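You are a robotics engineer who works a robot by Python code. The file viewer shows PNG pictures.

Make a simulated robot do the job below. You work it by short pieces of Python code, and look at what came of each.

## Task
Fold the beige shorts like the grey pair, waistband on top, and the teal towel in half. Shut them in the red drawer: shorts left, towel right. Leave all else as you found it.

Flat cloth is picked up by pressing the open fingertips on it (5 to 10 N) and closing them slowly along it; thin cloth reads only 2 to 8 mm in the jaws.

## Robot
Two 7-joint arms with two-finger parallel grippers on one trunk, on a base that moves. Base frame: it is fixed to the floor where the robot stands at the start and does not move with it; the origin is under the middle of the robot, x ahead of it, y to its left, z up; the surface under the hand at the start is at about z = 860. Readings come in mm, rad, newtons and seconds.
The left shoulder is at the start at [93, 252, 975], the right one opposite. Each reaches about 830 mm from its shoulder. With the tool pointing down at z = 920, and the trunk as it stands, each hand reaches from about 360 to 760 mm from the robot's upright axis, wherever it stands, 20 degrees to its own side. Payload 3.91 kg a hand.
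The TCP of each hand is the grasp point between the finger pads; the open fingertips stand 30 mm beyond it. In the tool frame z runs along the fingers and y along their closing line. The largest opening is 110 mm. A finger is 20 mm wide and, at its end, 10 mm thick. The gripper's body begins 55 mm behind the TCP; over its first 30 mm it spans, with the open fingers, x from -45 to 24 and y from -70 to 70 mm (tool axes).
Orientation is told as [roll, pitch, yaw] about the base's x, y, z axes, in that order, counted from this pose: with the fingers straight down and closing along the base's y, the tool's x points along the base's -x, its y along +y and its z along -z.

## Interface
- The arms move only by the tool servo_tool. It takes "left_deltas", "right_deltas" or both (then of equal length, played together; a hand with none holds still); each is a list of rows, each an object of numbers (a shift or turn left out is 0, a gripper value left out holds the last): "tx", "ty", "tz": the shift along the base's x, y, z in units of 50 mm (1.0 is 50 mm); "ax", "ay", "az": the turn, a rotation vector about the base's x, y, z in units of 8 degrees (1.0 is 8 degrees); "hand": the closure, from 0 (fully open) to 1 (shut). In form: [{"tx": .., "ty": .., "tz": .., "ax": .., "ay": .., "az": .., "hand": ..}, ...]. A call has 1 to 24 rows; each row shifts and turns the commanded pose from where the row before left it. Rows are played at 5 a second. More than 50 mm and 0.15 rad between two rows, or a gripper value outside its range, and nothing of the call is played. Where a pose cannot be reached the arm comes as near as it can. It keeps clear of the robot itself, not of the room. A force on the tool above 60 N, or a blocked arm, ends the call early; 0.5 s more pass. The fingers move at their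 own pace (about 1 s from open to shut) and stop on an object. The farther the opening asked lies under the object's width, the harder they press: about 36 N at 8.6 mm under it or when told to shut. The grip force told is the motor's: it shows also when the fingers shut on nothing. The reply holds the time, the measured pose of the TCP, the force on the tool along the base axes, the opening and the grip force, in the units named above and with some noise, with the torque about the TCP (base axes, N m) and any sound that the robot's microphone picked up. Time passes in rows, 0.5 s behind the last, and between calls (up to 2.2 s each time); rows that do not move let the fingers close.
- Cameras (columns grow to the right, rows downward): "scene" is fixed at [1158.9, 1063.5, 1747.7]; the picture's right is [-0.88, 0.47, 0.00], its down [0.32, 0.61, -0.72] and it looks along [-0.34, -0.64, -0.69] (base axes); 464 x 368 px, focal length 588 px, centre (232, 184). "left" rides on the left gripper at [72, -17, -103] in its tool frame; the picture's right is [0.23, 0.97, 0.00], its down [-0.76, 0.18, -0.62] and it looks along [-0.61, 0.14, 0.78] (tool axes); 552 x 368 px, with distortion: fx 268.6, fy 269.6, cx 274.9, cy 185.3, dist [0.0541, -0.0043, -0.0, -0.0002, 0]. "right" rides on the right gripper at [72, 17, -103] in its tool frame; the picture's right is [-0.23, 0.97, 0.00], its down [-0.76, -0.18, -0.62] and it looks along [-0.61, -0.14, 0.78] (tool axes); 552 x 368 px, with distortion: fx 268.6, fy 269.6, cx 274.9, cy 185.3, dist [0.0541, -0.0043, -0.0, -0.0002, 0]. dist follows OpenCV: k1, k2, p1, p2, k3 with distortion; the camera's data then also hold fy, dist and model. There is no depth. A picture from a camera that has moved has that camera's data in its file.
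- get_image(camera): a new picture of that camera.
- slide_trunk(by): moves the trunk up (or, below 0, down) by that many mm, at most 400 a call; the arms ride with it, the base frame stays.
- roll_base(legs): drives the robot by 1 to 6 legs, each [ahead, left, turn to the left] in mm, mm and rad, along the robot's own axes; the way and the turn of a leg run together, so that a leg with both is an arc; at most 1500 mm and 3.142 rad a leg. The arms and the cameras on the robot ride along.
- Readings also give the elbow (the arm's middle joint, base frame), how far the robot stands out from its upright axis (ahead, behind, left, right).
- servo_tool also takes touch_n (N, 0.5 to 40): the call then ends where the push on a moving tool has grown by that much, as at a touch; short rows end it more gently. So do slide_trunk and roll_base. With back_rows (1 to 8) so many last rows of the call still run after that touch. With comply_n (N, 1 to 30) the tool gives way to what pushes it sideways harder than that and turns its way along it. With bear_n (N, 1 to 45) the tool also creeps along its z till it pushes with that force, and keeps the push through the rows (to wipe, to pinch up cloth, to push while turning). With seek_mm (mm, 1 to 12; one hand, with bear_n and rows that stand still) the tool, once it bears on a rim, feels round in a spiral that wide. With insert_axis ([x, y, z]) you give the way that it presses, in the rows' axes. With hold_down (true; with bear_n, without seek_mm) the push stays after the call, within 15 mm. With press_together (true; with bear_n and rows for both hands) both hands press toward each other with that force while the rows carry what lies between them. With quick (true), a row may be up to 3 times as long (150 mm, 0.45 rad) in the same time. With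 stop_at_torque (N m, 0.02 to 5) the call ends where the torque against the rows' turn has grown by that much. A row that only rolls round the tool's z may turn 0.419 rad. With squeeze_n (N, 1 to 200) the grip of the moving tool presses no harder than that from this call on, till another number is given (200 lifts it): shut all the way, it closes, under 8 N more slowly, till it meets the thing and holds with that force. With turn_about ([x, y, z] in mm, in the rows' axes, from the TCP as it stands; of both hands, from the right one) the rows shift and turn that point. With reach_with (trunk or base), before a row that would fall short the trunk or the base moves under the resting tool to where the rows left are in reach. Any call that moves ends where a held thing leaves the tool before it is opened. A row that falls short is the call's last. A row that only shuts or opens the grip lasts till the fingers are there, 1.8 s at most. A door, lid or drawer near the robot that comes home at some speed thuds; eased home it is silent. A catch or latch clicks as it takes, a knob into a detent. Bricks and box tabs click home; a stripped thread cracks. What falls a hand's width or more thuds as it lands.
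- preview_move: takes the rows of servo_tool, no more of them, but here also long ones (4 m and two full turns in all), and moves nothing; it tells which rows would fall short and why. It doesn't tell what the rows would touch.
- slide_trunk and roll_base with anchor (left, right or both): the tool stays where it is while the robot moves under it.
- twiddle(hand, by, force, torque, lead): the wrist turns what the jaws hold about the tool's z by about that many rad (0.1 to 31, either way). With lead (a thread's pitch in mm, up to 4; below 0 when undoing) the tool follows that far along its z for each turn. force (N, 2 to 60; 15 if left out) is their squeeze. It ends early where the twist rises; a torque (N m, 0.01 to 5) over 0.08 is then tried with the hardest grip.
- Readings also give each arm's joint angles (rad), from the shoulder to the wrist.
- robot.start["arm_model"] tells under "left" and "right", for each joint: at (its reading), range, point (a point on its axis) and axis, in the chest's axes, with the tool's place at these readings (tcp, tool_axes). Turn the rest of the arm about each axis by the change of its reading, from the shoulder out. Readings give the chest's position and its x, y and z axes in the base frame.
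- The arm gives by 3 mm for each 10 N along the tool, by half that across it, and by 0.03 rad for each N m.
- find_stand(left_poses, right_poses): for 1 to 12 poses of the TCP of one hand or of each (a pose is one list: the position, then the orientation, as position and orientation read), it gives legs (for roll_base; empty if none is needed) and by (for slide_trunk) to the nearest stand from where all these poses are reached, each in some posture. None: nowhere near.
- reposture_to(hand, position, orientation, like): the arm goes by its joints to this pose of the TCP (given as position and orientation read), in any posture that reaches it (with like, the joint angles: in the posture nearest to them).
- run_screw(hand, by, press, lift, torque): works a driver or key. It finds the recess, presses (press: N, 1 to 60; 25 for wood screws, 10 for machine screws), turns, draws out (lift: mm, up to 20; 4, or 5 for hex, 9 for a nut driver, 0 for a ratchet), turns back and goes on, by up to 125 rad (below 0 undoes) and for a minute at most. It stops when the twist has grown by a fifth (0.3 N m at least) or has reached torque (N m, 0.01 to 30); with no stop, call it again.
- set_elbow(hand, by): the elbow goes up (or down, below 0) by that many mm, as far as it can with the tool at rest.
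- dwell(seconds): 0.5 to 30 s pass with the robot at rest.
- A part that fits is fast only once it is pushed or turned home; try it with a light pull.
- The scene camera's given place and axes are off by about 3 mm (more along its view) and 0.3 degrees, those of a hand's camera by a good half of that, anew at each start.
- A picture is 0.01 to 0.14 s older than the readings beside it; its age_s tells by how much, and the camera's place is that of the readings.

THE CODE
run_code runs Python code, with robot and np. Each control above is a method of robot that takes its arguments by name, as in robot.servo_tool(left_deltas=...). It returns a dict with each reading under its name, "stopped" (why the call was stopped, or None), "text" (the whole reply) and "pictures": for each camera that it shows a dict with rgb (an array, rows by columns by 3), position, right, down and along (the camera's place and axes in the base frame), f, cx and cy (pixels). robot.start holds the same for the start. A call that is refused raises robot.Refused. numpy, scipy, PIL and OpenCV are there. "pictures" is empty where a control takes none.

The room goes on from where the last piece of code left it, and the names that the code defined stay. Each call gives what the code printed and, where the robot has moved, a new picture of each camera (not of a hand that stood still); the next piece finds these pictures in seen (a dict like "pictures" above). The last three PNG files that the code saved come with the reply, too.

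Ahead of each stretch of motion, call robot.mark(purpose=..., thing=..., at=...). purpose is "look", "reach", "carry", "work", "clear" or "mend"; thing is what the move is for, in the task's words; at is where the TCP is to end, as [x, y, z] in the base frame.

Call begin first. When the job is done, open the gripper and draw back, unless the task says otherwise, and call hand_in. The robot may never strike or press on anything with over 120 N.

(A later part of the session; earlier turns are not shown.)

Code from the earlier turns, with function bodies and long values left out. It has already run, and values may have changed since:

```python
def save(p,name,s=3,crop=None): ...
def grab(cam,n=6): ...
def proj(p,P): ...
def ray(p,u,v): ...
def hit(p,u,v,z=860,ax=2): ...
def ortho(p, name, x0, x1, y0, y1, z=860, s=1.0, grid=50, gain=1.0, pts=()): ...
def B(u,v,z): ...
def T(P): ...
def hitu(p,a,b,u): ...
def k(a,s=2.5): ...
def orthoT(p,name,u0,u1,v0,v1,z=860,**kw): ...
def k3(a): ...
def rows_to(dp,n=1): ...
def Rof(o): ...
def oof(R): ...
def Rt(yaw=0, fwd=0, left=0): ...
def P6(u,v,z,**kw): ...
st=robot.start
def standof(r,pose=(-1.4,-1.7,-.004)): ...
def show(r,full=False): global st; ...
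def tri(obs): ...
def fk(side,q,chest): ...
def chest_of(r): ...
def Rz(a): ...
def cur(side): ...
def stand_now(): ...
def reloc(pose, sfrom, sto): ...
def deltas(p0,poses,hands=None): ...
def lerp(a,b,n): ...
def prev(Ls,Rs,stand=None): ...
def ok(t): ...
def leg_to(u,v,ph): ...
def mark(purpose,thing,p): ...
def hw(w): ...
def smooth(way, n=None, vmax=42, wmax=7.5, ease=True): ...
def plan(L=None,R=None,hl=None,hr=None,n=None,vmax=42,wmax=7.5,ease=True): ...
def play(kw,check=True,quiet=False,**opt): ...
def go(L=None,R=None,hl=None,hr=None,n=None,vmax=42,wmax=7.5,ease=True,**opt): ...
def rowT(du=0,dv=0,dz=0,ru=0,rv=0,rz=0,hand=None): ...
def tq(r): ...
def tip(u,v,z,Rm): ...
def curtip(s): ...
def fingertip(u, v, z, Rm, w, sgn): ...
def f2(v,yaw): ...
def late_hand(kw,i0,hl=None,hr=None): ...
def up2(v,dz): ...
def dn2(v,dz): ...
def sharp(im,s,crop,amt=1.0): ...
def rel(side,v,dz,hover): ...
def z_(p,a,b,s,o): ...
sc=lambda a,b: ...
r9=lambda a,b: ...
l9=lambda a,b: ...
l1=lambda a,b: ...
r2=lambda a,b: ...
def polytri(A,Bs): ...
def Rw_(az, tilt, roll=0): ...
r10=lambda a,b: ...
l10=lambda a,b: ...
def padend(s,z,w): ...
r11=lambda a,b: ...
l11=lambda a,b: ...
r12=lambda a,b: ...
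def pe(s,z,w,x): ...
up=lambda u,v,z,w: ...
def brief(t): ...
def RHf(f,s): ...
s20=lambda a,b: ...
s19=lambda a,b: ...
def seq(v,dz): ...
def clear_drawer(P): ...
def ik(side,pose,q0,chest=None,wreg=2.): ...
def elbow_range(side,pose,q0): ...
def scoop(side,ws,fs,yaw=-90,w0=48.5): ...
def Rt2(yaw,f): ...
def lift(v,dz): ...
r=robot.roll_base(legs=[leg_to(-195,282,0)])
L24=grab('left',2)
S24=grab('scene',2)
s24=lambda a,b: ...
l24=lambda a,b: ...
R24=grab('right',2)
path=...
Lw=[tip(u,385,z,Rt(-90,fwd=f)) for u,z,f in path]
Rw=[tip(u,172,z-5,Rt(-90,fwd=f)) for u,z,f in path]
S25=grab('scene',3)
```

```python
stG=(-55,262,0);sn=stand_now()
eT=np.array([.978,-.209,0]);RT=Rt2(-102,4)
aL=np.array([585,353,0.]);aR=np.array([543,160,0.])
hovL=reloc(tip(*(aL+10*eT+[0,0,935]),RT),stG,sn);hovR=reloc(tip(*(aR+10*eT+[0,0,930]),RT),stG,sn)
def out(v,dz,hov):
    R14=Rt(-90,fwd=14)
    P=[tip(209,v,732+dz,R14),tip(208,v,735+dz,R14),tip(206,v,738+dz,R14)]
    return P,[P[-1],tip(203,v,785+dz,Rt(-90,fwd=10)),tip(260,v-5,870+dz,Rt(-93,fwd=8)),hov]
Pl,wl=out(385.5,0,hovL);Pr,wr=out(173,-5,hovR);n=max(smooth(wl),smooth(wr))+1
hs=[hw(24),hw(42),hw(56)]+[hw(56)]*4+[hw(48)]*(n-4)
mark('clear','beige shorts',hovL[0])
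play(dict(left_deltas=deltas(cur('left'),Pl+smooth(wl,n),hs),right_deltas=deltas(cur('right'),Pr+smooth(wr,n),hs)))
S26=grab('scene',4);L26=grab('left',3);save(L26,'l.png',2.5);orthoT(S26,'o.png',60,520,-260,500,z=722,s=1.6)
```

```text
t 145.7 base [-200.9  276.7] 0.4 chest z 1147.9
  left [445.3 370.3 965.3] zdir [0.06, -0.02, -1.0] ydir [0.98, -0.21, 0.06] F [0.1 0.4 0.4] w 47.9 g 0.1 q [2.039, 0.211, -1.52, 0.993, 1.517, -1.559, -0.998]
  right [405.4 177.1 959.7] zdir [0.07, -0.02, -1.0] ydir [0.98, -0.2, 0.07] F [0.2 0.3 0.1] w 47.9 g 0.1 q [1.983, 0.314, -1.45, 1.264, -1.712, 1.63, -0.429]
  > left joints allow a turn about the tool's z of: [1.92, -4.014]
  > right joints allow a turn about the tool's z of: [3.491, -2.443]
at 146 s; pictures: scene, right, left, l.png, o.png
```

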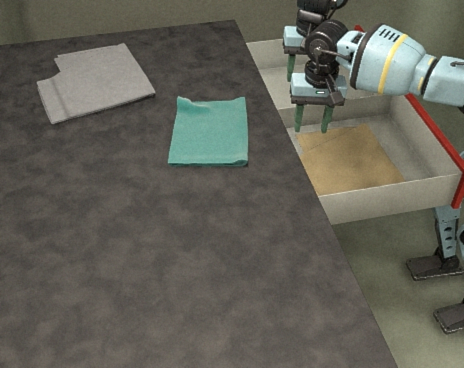

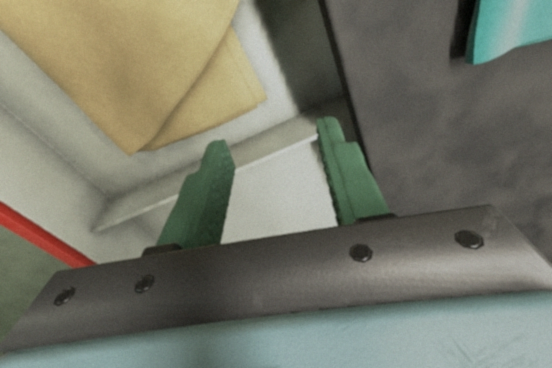

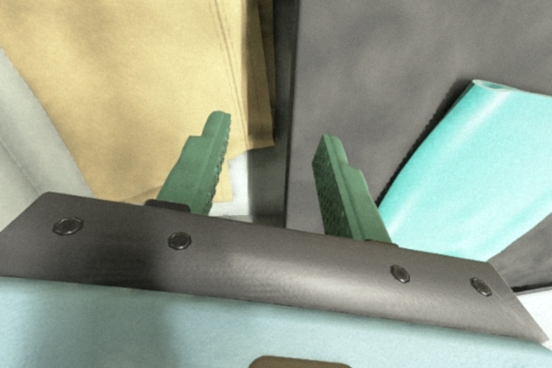

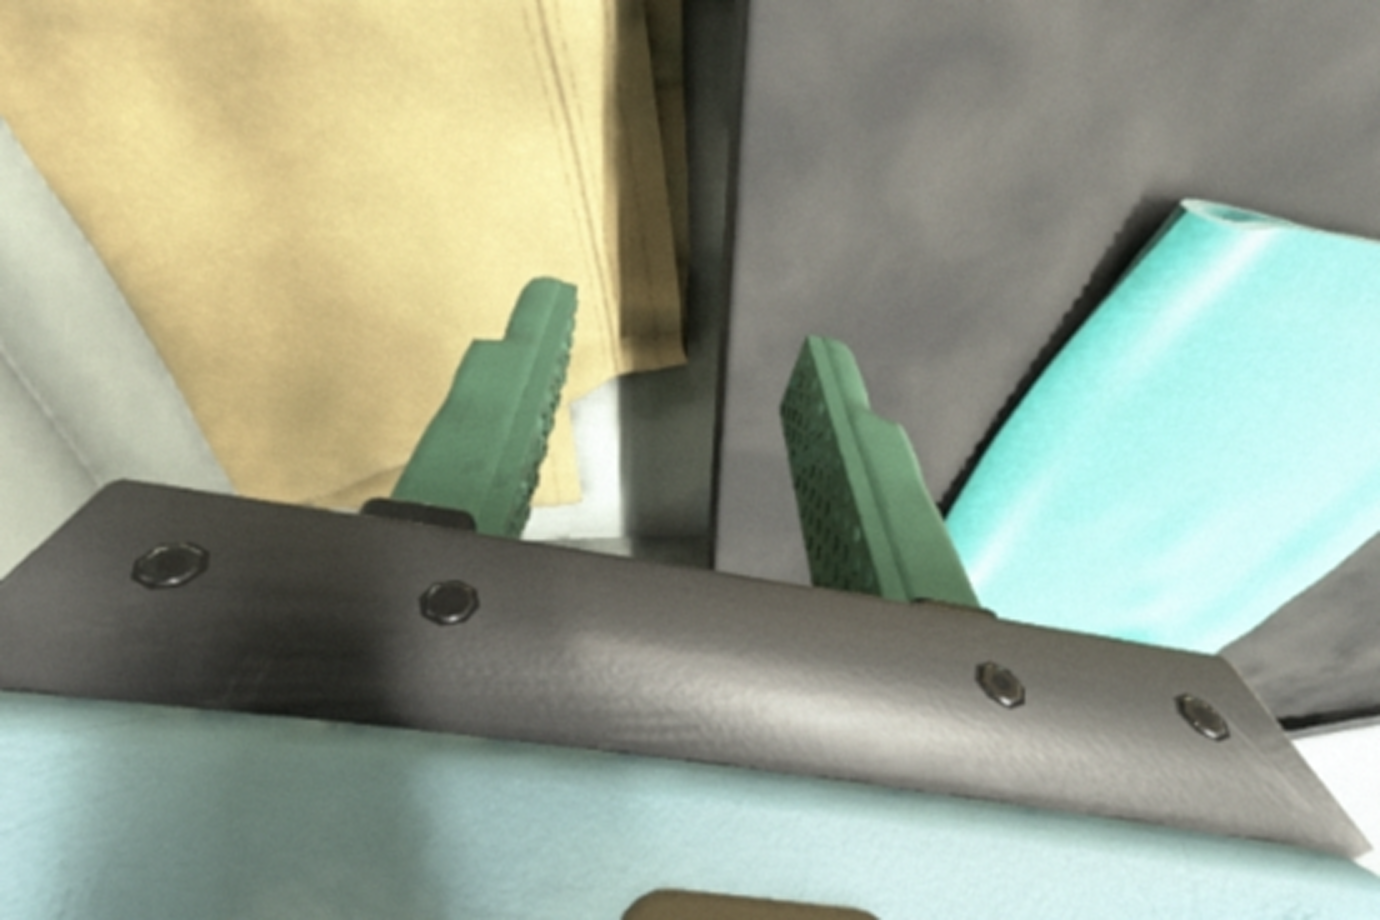

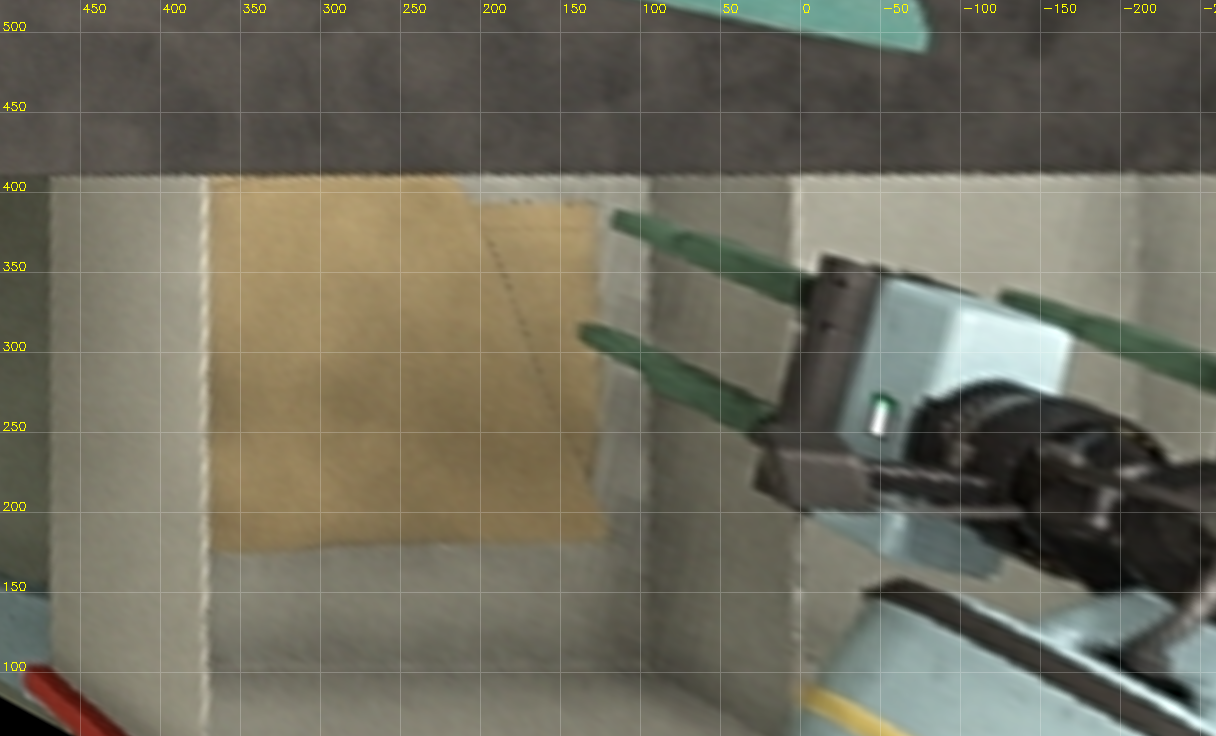

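```python
mark('reach','teal towel',(595,351,897))
r=robot.roll_base(legs=[leg_to(*stG)]);show(r);print(curtip('left'),curtip('right'))
L27=grab('left',4);R27=grab('right',4)
orthoT(L27,'l.png',500,780,200,420,z=873,s=4,grid=20)
orthoT(R27,'r.png',480,760,60,280,z=868,s=4,grid=20)
```

```text
t 147.6 base [-56.3 257.8] -0.2 chest z 1148.1
  left [591.1 351.5 965.2] zdir [0.06, -0.02, -1.0] ydir [0.98, -0.21, 0.07] F [ 0.1  0.4 -0.1] w 47.9 g 0.0 q [2.039, 0.213, -1.52, 0.995, 1.515, -1.557, -0.997]
  right [549.7 157.7 959.2] zdir [0.07, -0.02, -1.0] ydir [0.98, -0.21, 0.07] F [0.6 0.5 0.3] w 47.9 g 0.1 q [1.981, 0.316, -1.45, 1.265, -1.714, 1.63, -0.429]
[593.  351.  935.3] [551.7 157.2 929.3]
at 148 s; pictures: scene, right, left, l.png, r.png
```

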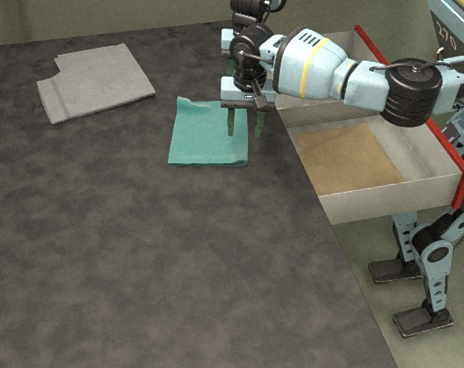

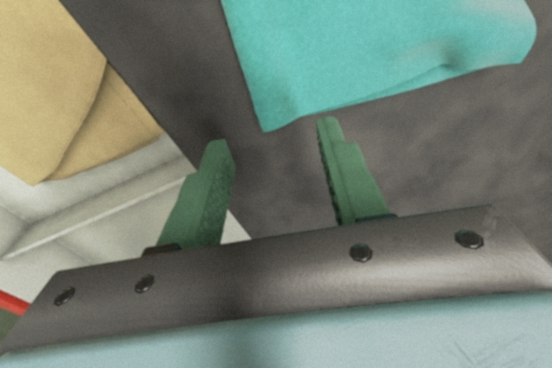

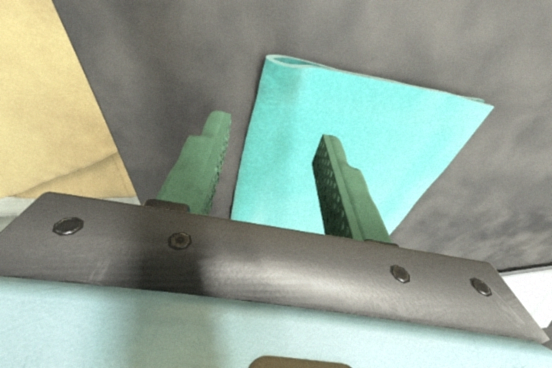

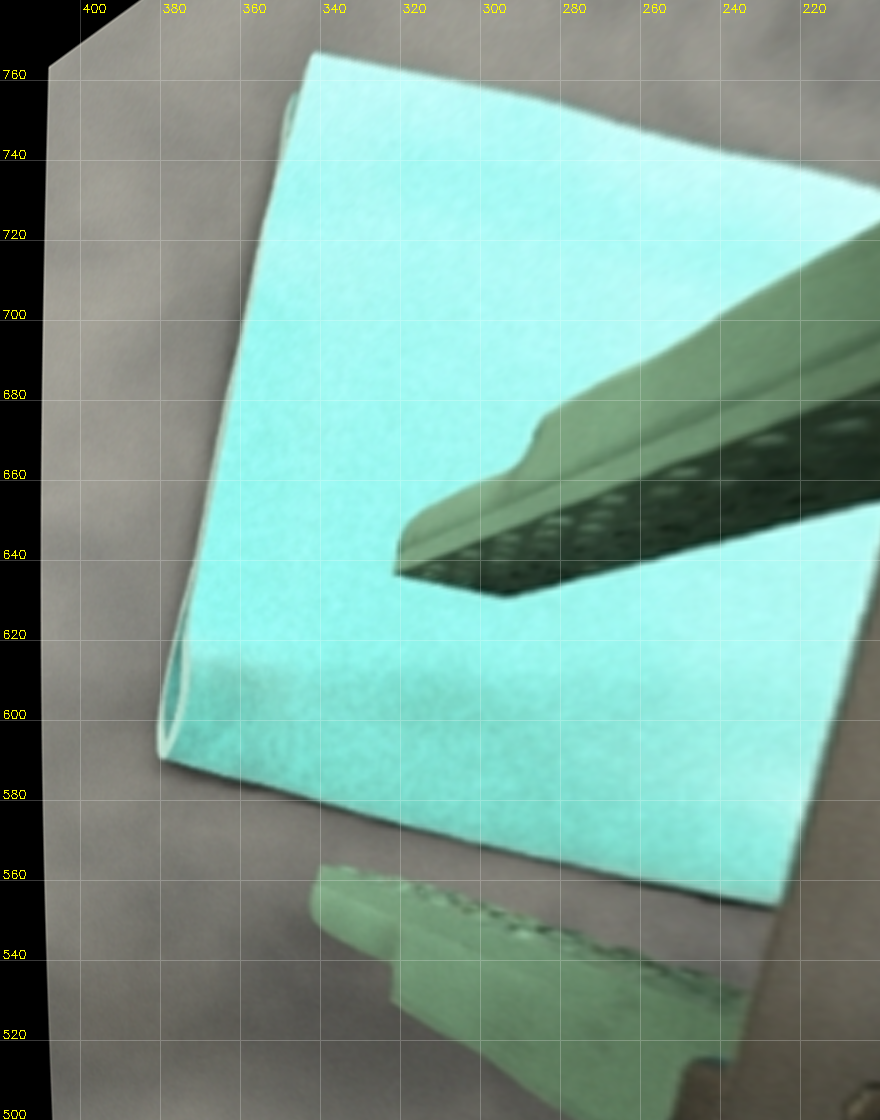

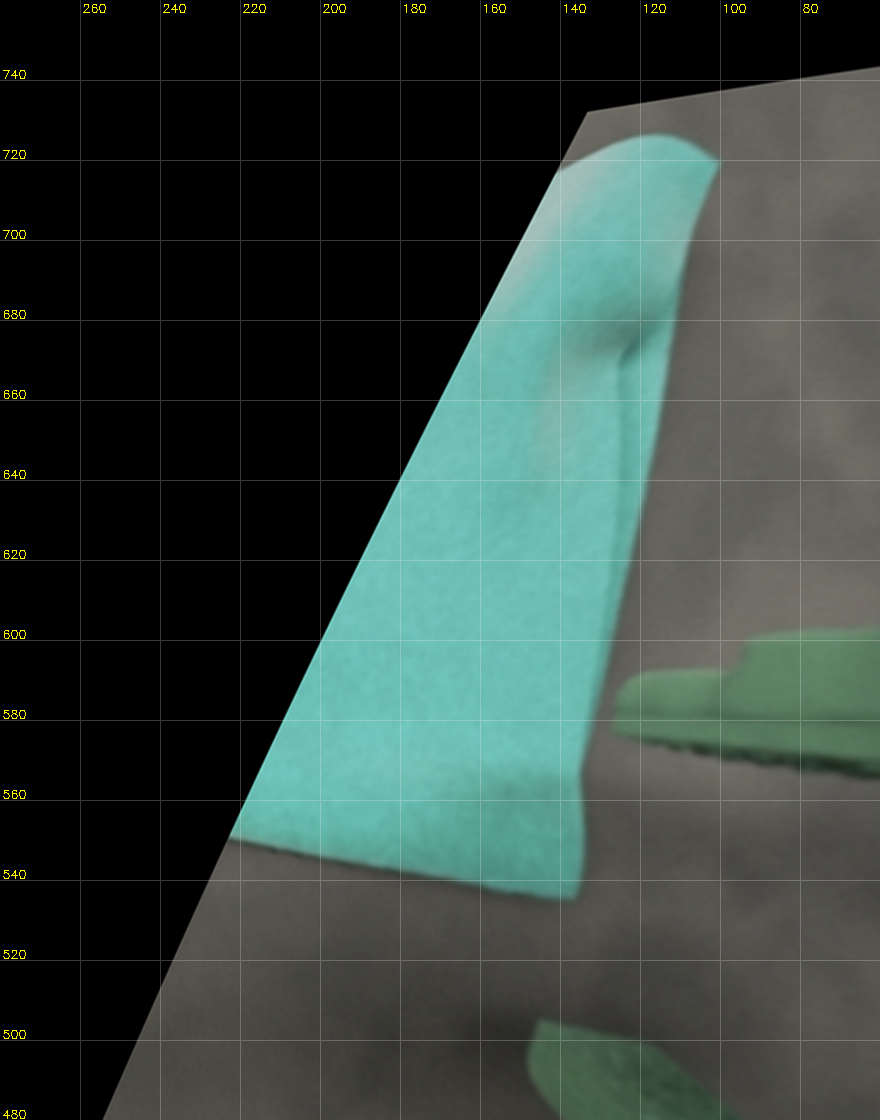

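```python
aL=np.array([584,355,0.]);aR=np.array([541,166,0.])
go(L=[tip(*(aL+9*eT+[0,0,869]),RT)],R=[tip(*(aR+9*eT+[0,0,863]),RT)],vmax=25,quiet=True)
r=robot.servo_tool(left_deltas=[{}]*4,right_deltas=[{}]*4,bear_n=7);show(r);tq(r);print(curtip('left'),curtip('right'))
```

```text
t 149.9 base [-56.1 257.8] -0.2 chest z 1148.2
  left [591.2 353.8 897.8] zdir [0.07, -0.02, -1.0] ydir [0.98, -0.21, 0.07] F [-0.2  1.2  5.3] w 47.9 g 0.1 q [1.927, 0.215, -1.538, 0.991, 1.443, -1.459, -0.997]
  right [548.5 165.  891.2] zdir [0.07, -0.02, -1.0] ydir [0.98, -0.21, 0.07] F [0.8 0.1 5.7] w 48.3 g 0.4 q [1.881, 0.298, -1.499, 1.25, -1.787, 1.524, -0.419]
  > left joints allow a turn about the tool's z of: [1.92, -4.014]
  > right joints allow a turn about the tool's z of: [3.491, -2.443]
torque {'left': [-0.06, -0.18, 0.02], 'right': [-0.13, -0.09, -0.03]}
[593.3 353.2 867.9] [550.6 164.4 861.3]
at 150 s; pictures: scene, right, left
```

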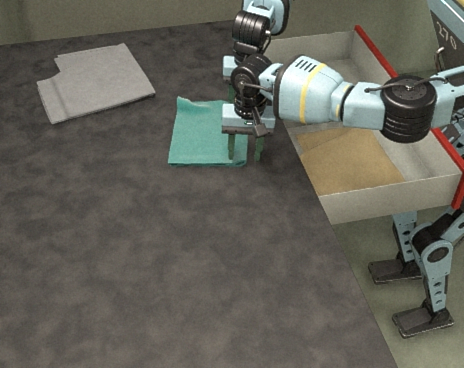

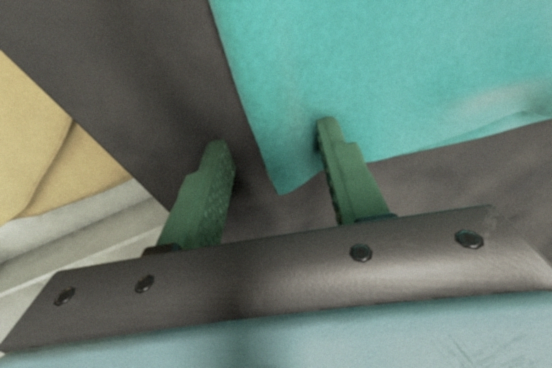

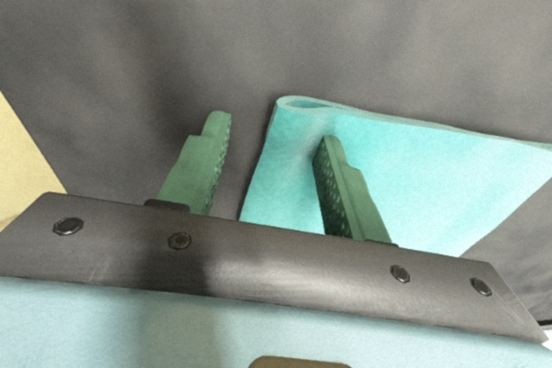

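```python
ws=[42,36,30,24,18,12,0,0,0];fs=[6.5,8,9,10.5,13,16,19,19,19]
mark('work','teal towel',(603,351,898))
r=robot.servo_tool(left_deltas=scoop('left',ws,fs,-102,48),right_deltas=scoop('right',ws,fs,-102,48),bear_n=6);show(r);tq(r);print(curtip('left'),curtip('right'))
L28=grab('left',4);R28=grab('right',4)
save(L28,'l.png',5,(170,30,400,200));save(R28,'r.png',5,(170,50,400,230))
```

```text
t 152.1 base [-56.1 257.8] -0.2 chest z 1148.1
  left [601.7 351.  897.1] zdir [0.32, -0.07, -0.95] ydir [0.92, -0.2, 0.33] F [-2.5 -0.4  5.9] w 9.5 g 35.7 q [1.909, 0.328, -1.557, 1.241, 1.241, -1.26, -0.822]
  right [560.2 162.4 892.2] zdir [0.32, -0.06, -0.95] ydir [0.92, -0.2, 0.32] F [-0.5  1.4  8. ] w 7.5 g 27.8 q [1.89, 0.351, -1.559, 1.421, -2.014, 1.415, -0.255]
  > left joints allow a turn about the tool's z of: [2.094, -4.538]
  > right joints allow a turn about the tool's z of: [3.665, -2.793]
torque {'left': [0.03, 0.01, 0.02], 'right': [-0.09, 0.01, -0.02]}
[611.3 349.  868.7] [569.7 160.6 863.8]
at 152 s; pictures: scene, right, left, l.png, r.png
```

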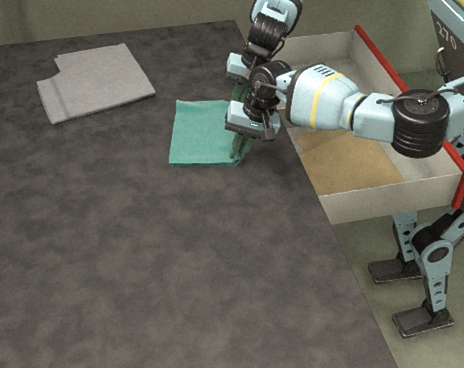

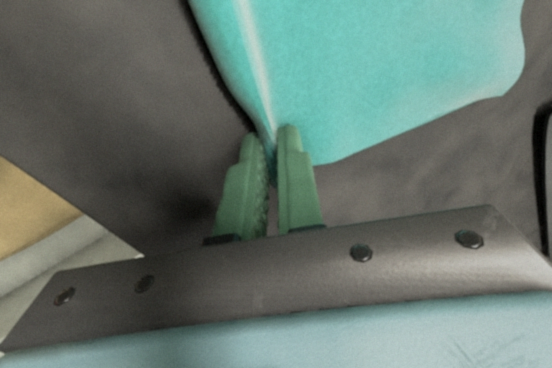

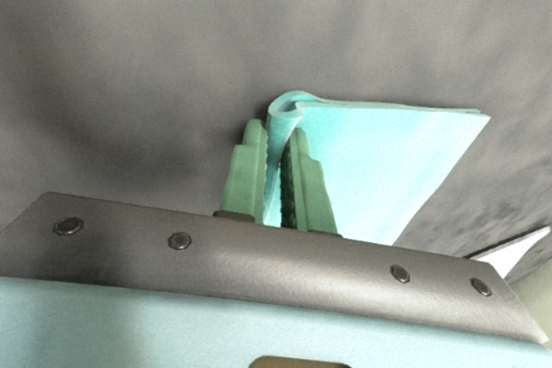

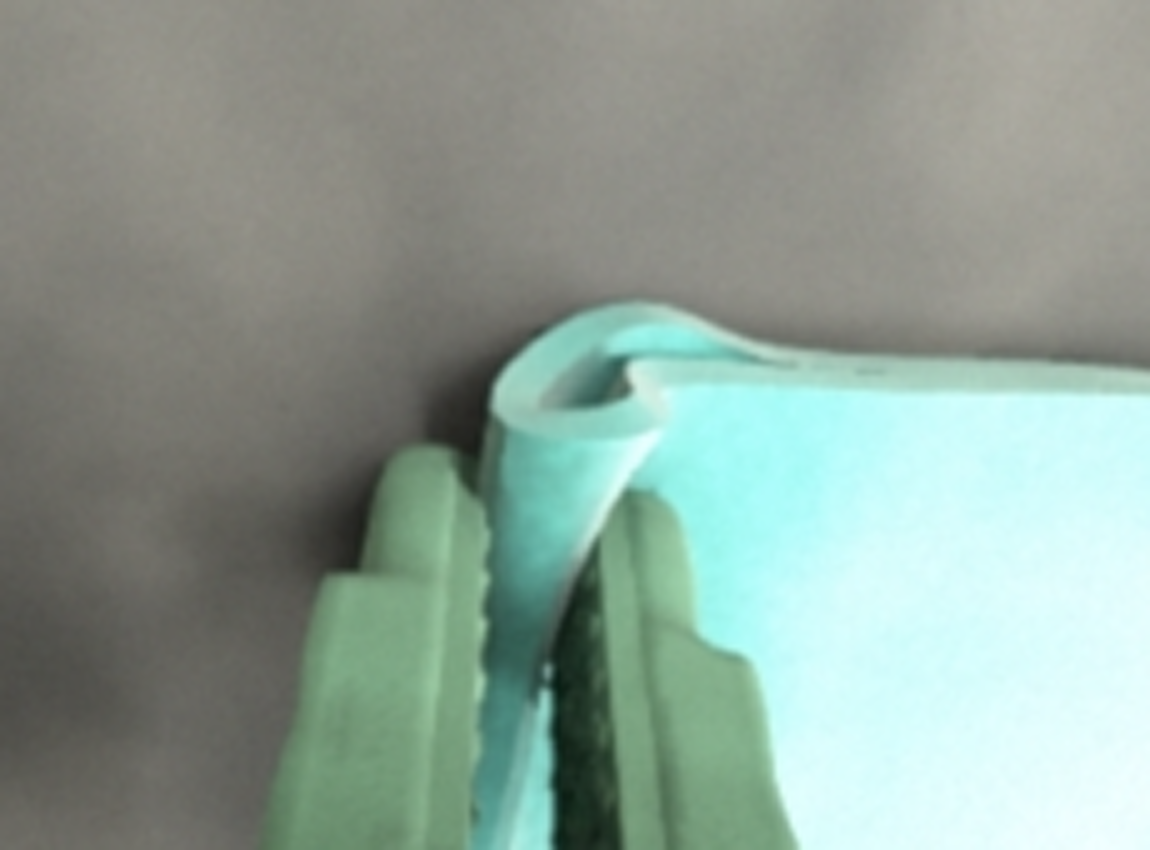

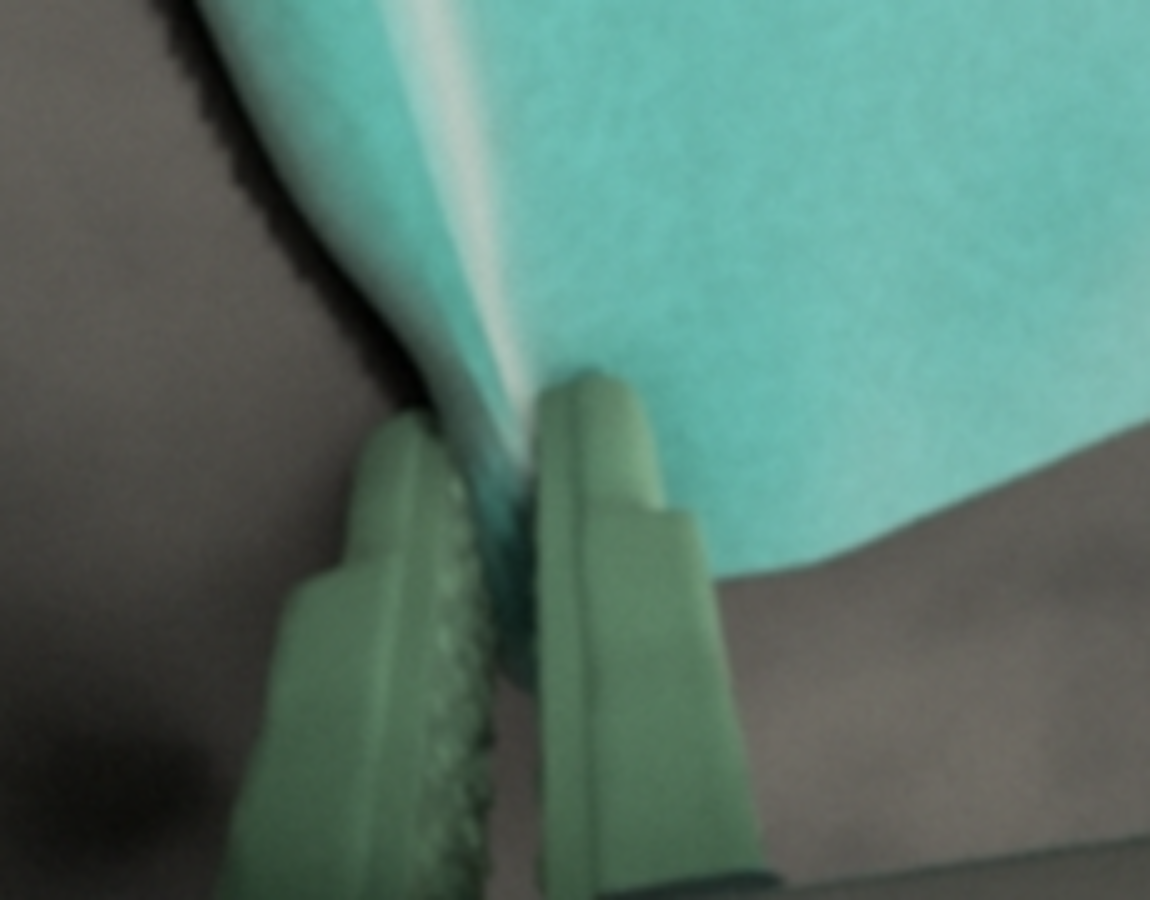

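```python
Lw=[tip(615,349,940,Rt2(-100,17)),tip(590,346,1020,Rt2(-94,15)),tip(560,345,1060,Rt2(-90,14))]
Rw=[tip(582,160,935,Rt2(-100,17)),tip(576,155,1015,Rt2(-94,15)),tip(560,153,1055,Rt2(-90,14))]
mark('carry','teal towel',(230,31,755))
r=go(L=Lw,R=Rw,hl=1,hr=1,vmax=30)
if r and not r['stopped'] and st['left_width']>3 and st['right_width']>3:
    r=robot.roll_base(legs=[leg_to(-195,-53,0)]);show(r);print(curtip('left'),curtip('right'))
    S29=grab('scene',2);save(S29,'s.png',4,(200,0,464,200));L29=grab('left',2);R29=grab('right',2)
```

```text
t 154.7 base [-56.1 257.8] -0.2 chest z 1150.7
  left [ 553.6  345.  1086.4] zdir [0.24, 0.0, -0.97] ydir [0.97, 0.01, 0.24] F [-0.3 -0.8  0. ] w 4.8 g 36.2 q [2.19, 0.316, -1.422, 1.323, 1.466, -1.676, -0.565]
  right [ 552.2  152.9 1080.2] zdir [0.24, -0.0, -0.97] ydir [0.97, 0.0, 0.24] F [0.3 1.8 0. ] w 5.1 g 36.4 q [2.154, 0.363, -1.386, 1.368, -1.712, 1.689, -0.592]
  > left joints allow a turn about the tool's z of: [2.443, -3.665]
  > right joints allow a turn about the tool's z of: [3.665, -2.269]
t 158.1 base [-191.1  -45.8] -0.3 chest z 1150.7
  left [ 414.3   40.5 1086.4] zdir [0.24, 0.0, -0.97] ydir [0.97, 0.01, 0.24] F [-0.3 -0.8  0. ] w 4.8 g 35.9 q [2.192, 0.316, -1.422, 1.319, 1.466, -1.676, -0.567]
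  right [ 412.2 -151.5 1079.8] zdir [0.24, -0.0, -0.97] ydir [0.97, 0.0, 0.24] F [ 0.5  2.1 -0.2] w 5.1 g 36.1 q [2.154, 0.363, -1.386, 1.368, -1.712, 1.689, -0.592]
[ 421.4   40.6 1057.3] [ 419.5 -151.7 1050.7]
at 158 s; pictures: scene, right, left, s.png
```

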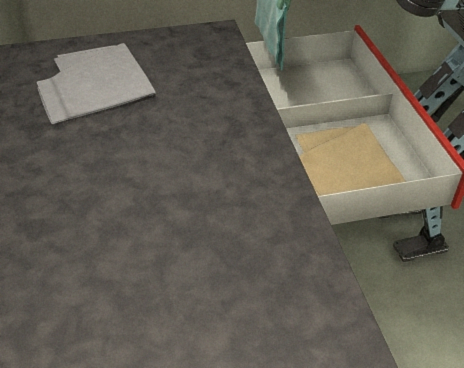

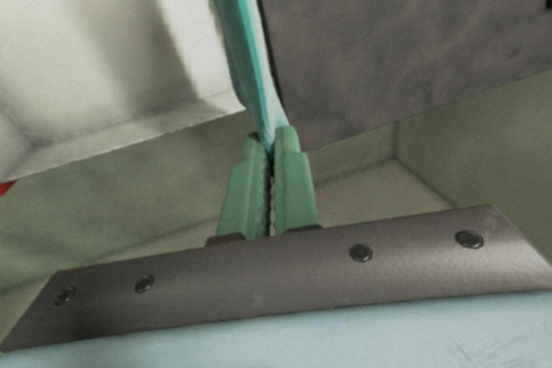

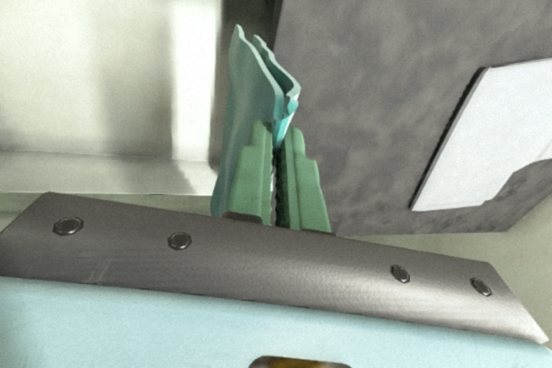

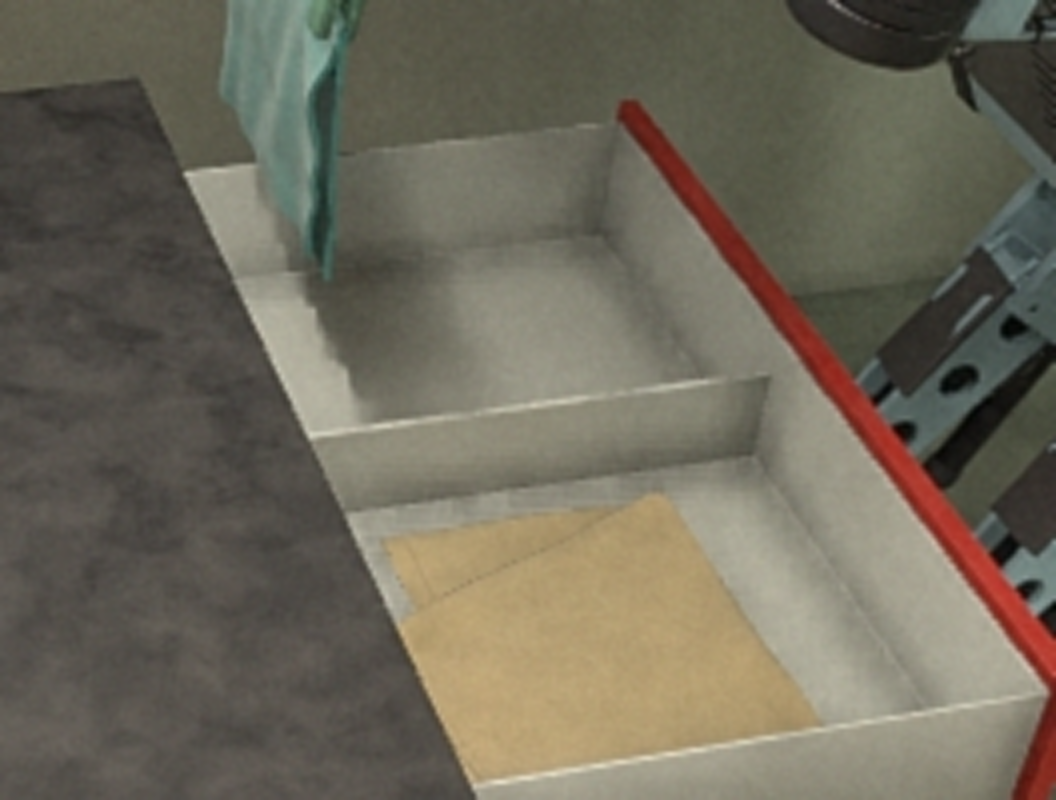

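```python
save(L29,'l.png',6,(190,10,340,180));save(S29,'s.png',10,(245,0,305,80));save(R29,'r.png',3,(0,0,400,220))
s29=lambda a,b:z_(S29,a,b,4,(200,0))
print(tri([s29(328,281),(L29,238,24)]),tri([s29(308,265),(L29,256,35)]))
print('right wall floor',T(hit(L29,100,153,713)),T(hit(R29,100,128,710)),'top',T(hit(L29,130,197,812)),T(hit(R29,100,155,810)))
```

```text
(array([420.9,  63.8, 893.2]), [2.1, 2.1]) (array([435.5,  61.1, 906. ]), [1.1, 1.1])
right wall floor [ 235.1 -214.5  713. ] [ 187.2 -218.2  710. ] top [ 294.2 -229.6  812. ] [ 211.1 -222.6  810. ]
at 158 s; pictures: l.png, s.png, r.png
```

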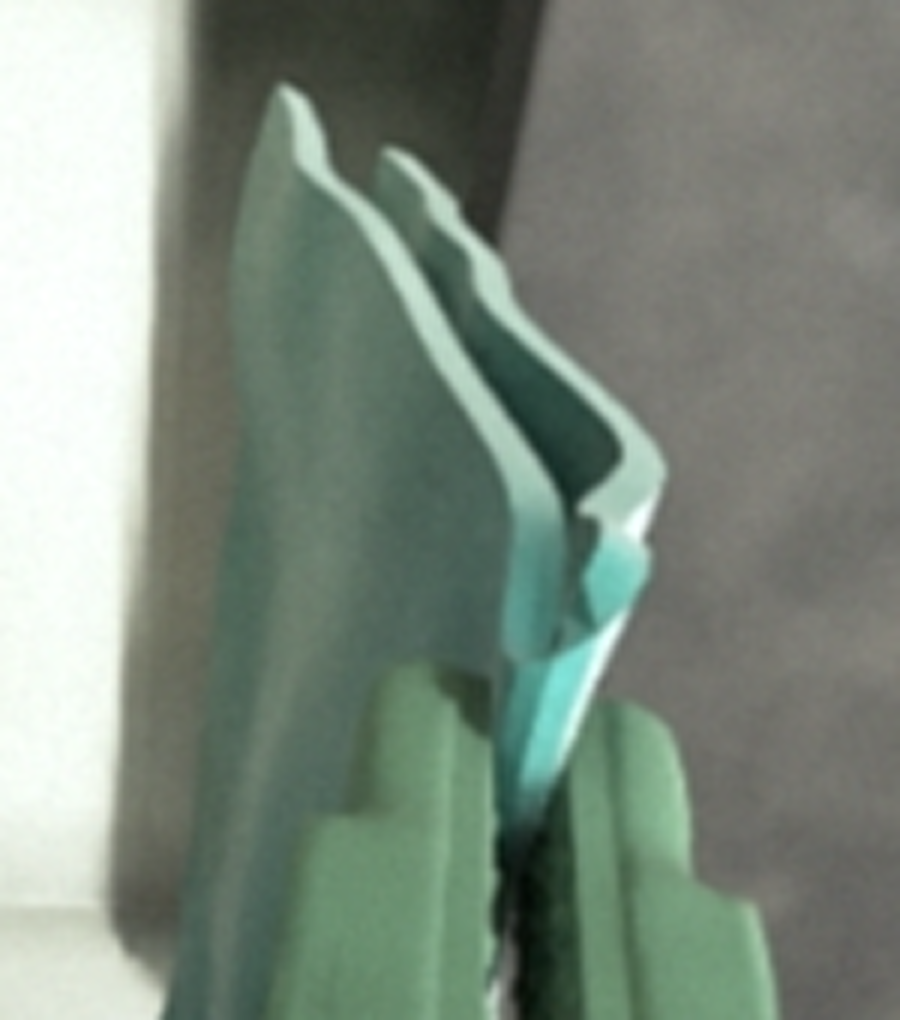

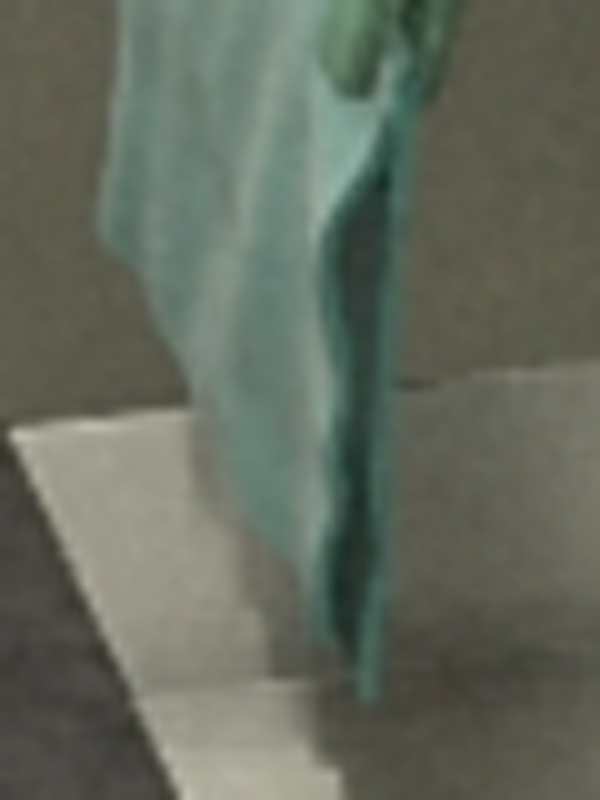

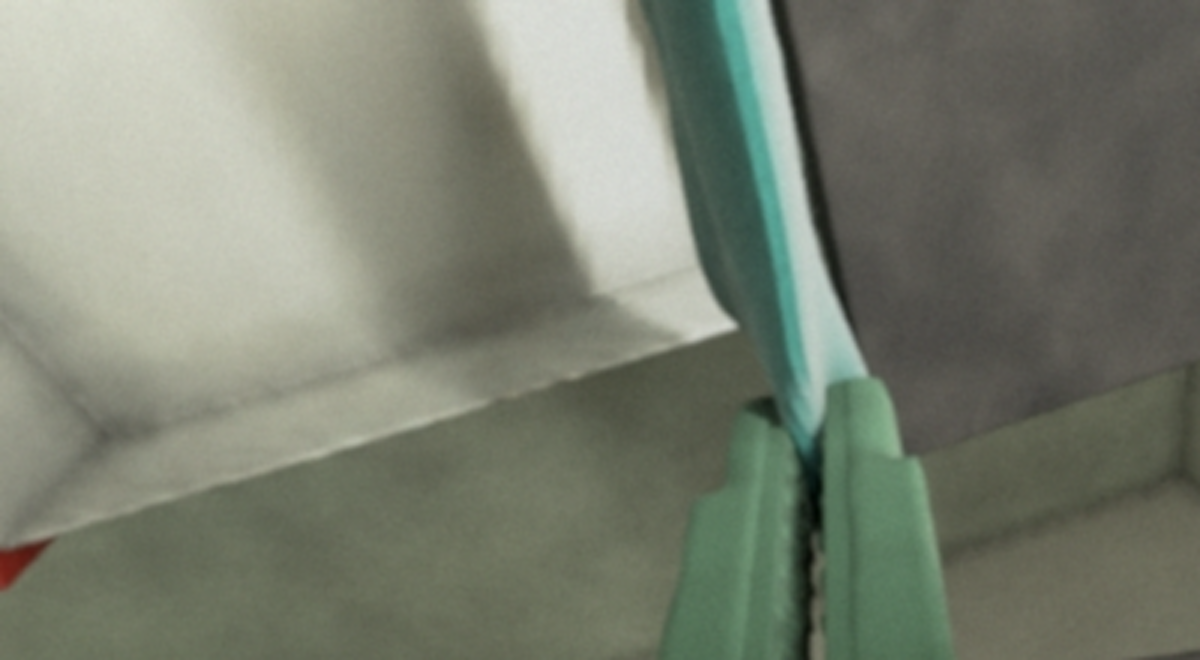

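```python
path=[(413,960,13),(410,886,13),(386,866,15),(340,835,17),(285,780,20),(234,727,22)]
Lw=[tip(u,36,z,Rt(-90,fwd=f)) for u,z,f in path];Rw=[tip(u,-155.5,z-5,Rt(-90,fwd=f)) for u,z,f in path]
go(L=Lw,R=Rw,hl=1,hr=1,vmax=27);print(T(st['left_elbow']),T(st['right_elbow']))
S30=grab('scene',3);save(S30,'s.png',5,(230,0,464,160))
```

```text
t 162.3 base [-191.2  -46.1] -0.3 chest z 1151.3
  left [222.5  35.3 756.2] zdir [0.38, -0.0, -0.93] ydir [0.93, -0.0, 0.38] F [ 0.3 -0.4  2.7] w 4.8 g 35.9 q [1.618, 0.478, -1.826, 2.023, 0.644, -1.405, 0.161]
  right [ 222.4 -156.   751.5] zdir [0.38, 0.0, -0.93] ydir [0.93, -0.01, 0.38] F [0.9 1.5 3.8] w 5.1 g 35.5 q [1.555, 0.578, -1.77, 2.054, -2.539, 1.386, 0.079]
  > left joints allow a turn about the tool's z of: [3.84, -4.189]
  > right joints allow a turn about the tool's z of: [3.491, -3.665]
[ 150.4  332.8 1011.9] [ 125.  -455.3 1003.2]
at 162 s; pictures: scene, right, left, s.png
```

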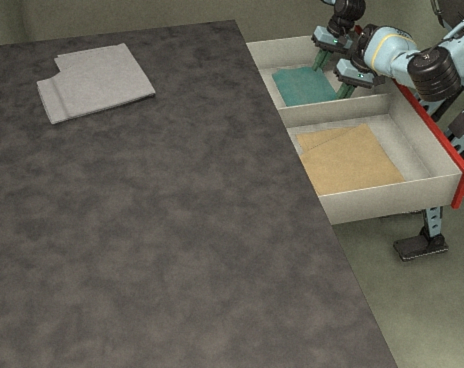

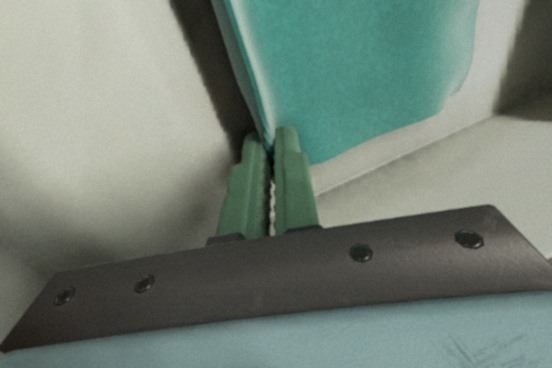

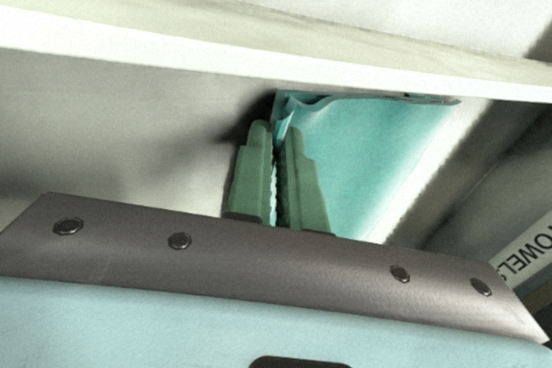

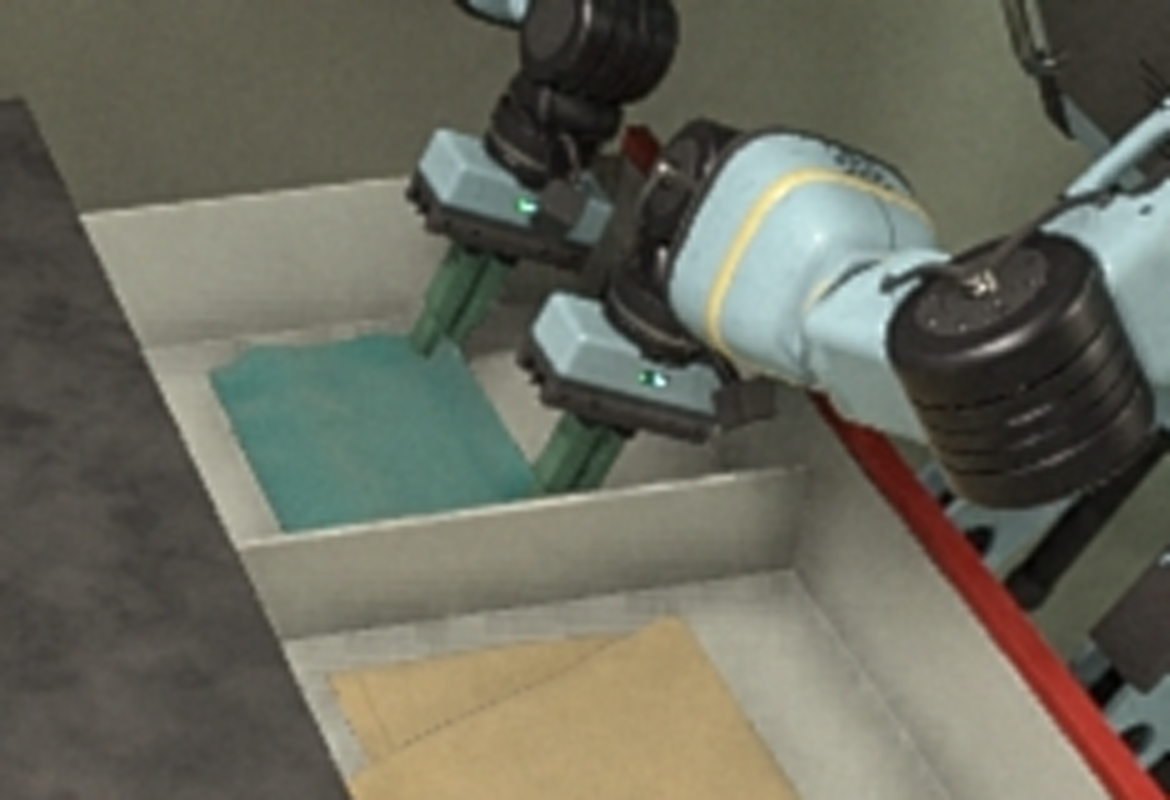

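```python
def out2(v,dz,end):
    P=[tip(233,v,732+dz,Rt(-90,fwd=21)),tip(231,v,737+dz,Rt(-90,fwd=20)),tip(228,v,742+dz,Rt(-90,fwd=19))]
    return P,[P[-1],tip(222,v,790+dz,Rt(-90,fwd=14)),end]
Pl,wl=out2(35.5,0,tip(215,50,875,Rt(-90,fwd=8)));Pr,wr=out2(-156,-5,tip(235,-165,930,Rt(-90,fwd=8)));n=max(smooth(wl),smooth(wr))+1
hs=[hw(20),hw(38),hw(52)]+[hw(52)]*n
mark('clear','teal towel',wl[-1][0])
play(dict(left_deltas=deltas(cur('left'),Pl+smooth(wl,n),hs),right_deltas=deltas(cur('right'),Pr+smooth(wr,n),hs)))
S31=grab('scene',4);L31=grab('left',4);R31=grab('right',4);save(L31,'l.png',2.5);save(R31,'r.png',2.5);orthoT(L31,'o.png',150,470,-240,120,z=726,s=3,grid=20)
```

```text
t 165.0 base [-191.2  -46.1] -0.3 chest z 1150.4
  left [210.8  50.1 903.5] zdir [0.13, -0.0, -0.99] ydir [0.99, 0.0, 0.13] F [0.1 0.2 0. ] w 52.0 g 0.2 q [1.862, 0.564, -1.555, 2.157, 1.276, -1.59, 0.028]
  right [ 230.8 -164.8  958.5] zdir [0.14, -0.01, -0.99] ydir [0.99, 0.0, 0.14] F [ 0.   0.6 -0.4] w 52.0 g 0.1 q [1.915, 0.616, -1.426, 2.129, -1.747, 1.682, -0.091]
  > left joints allow a turn about the tool's z of: [2.967, -3.142]
  > right joints allow a turn about the tool's z of: [3.142, -2.793]
at 165 s; pictures: scene, right, left, l.png, r.png, o.png
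```

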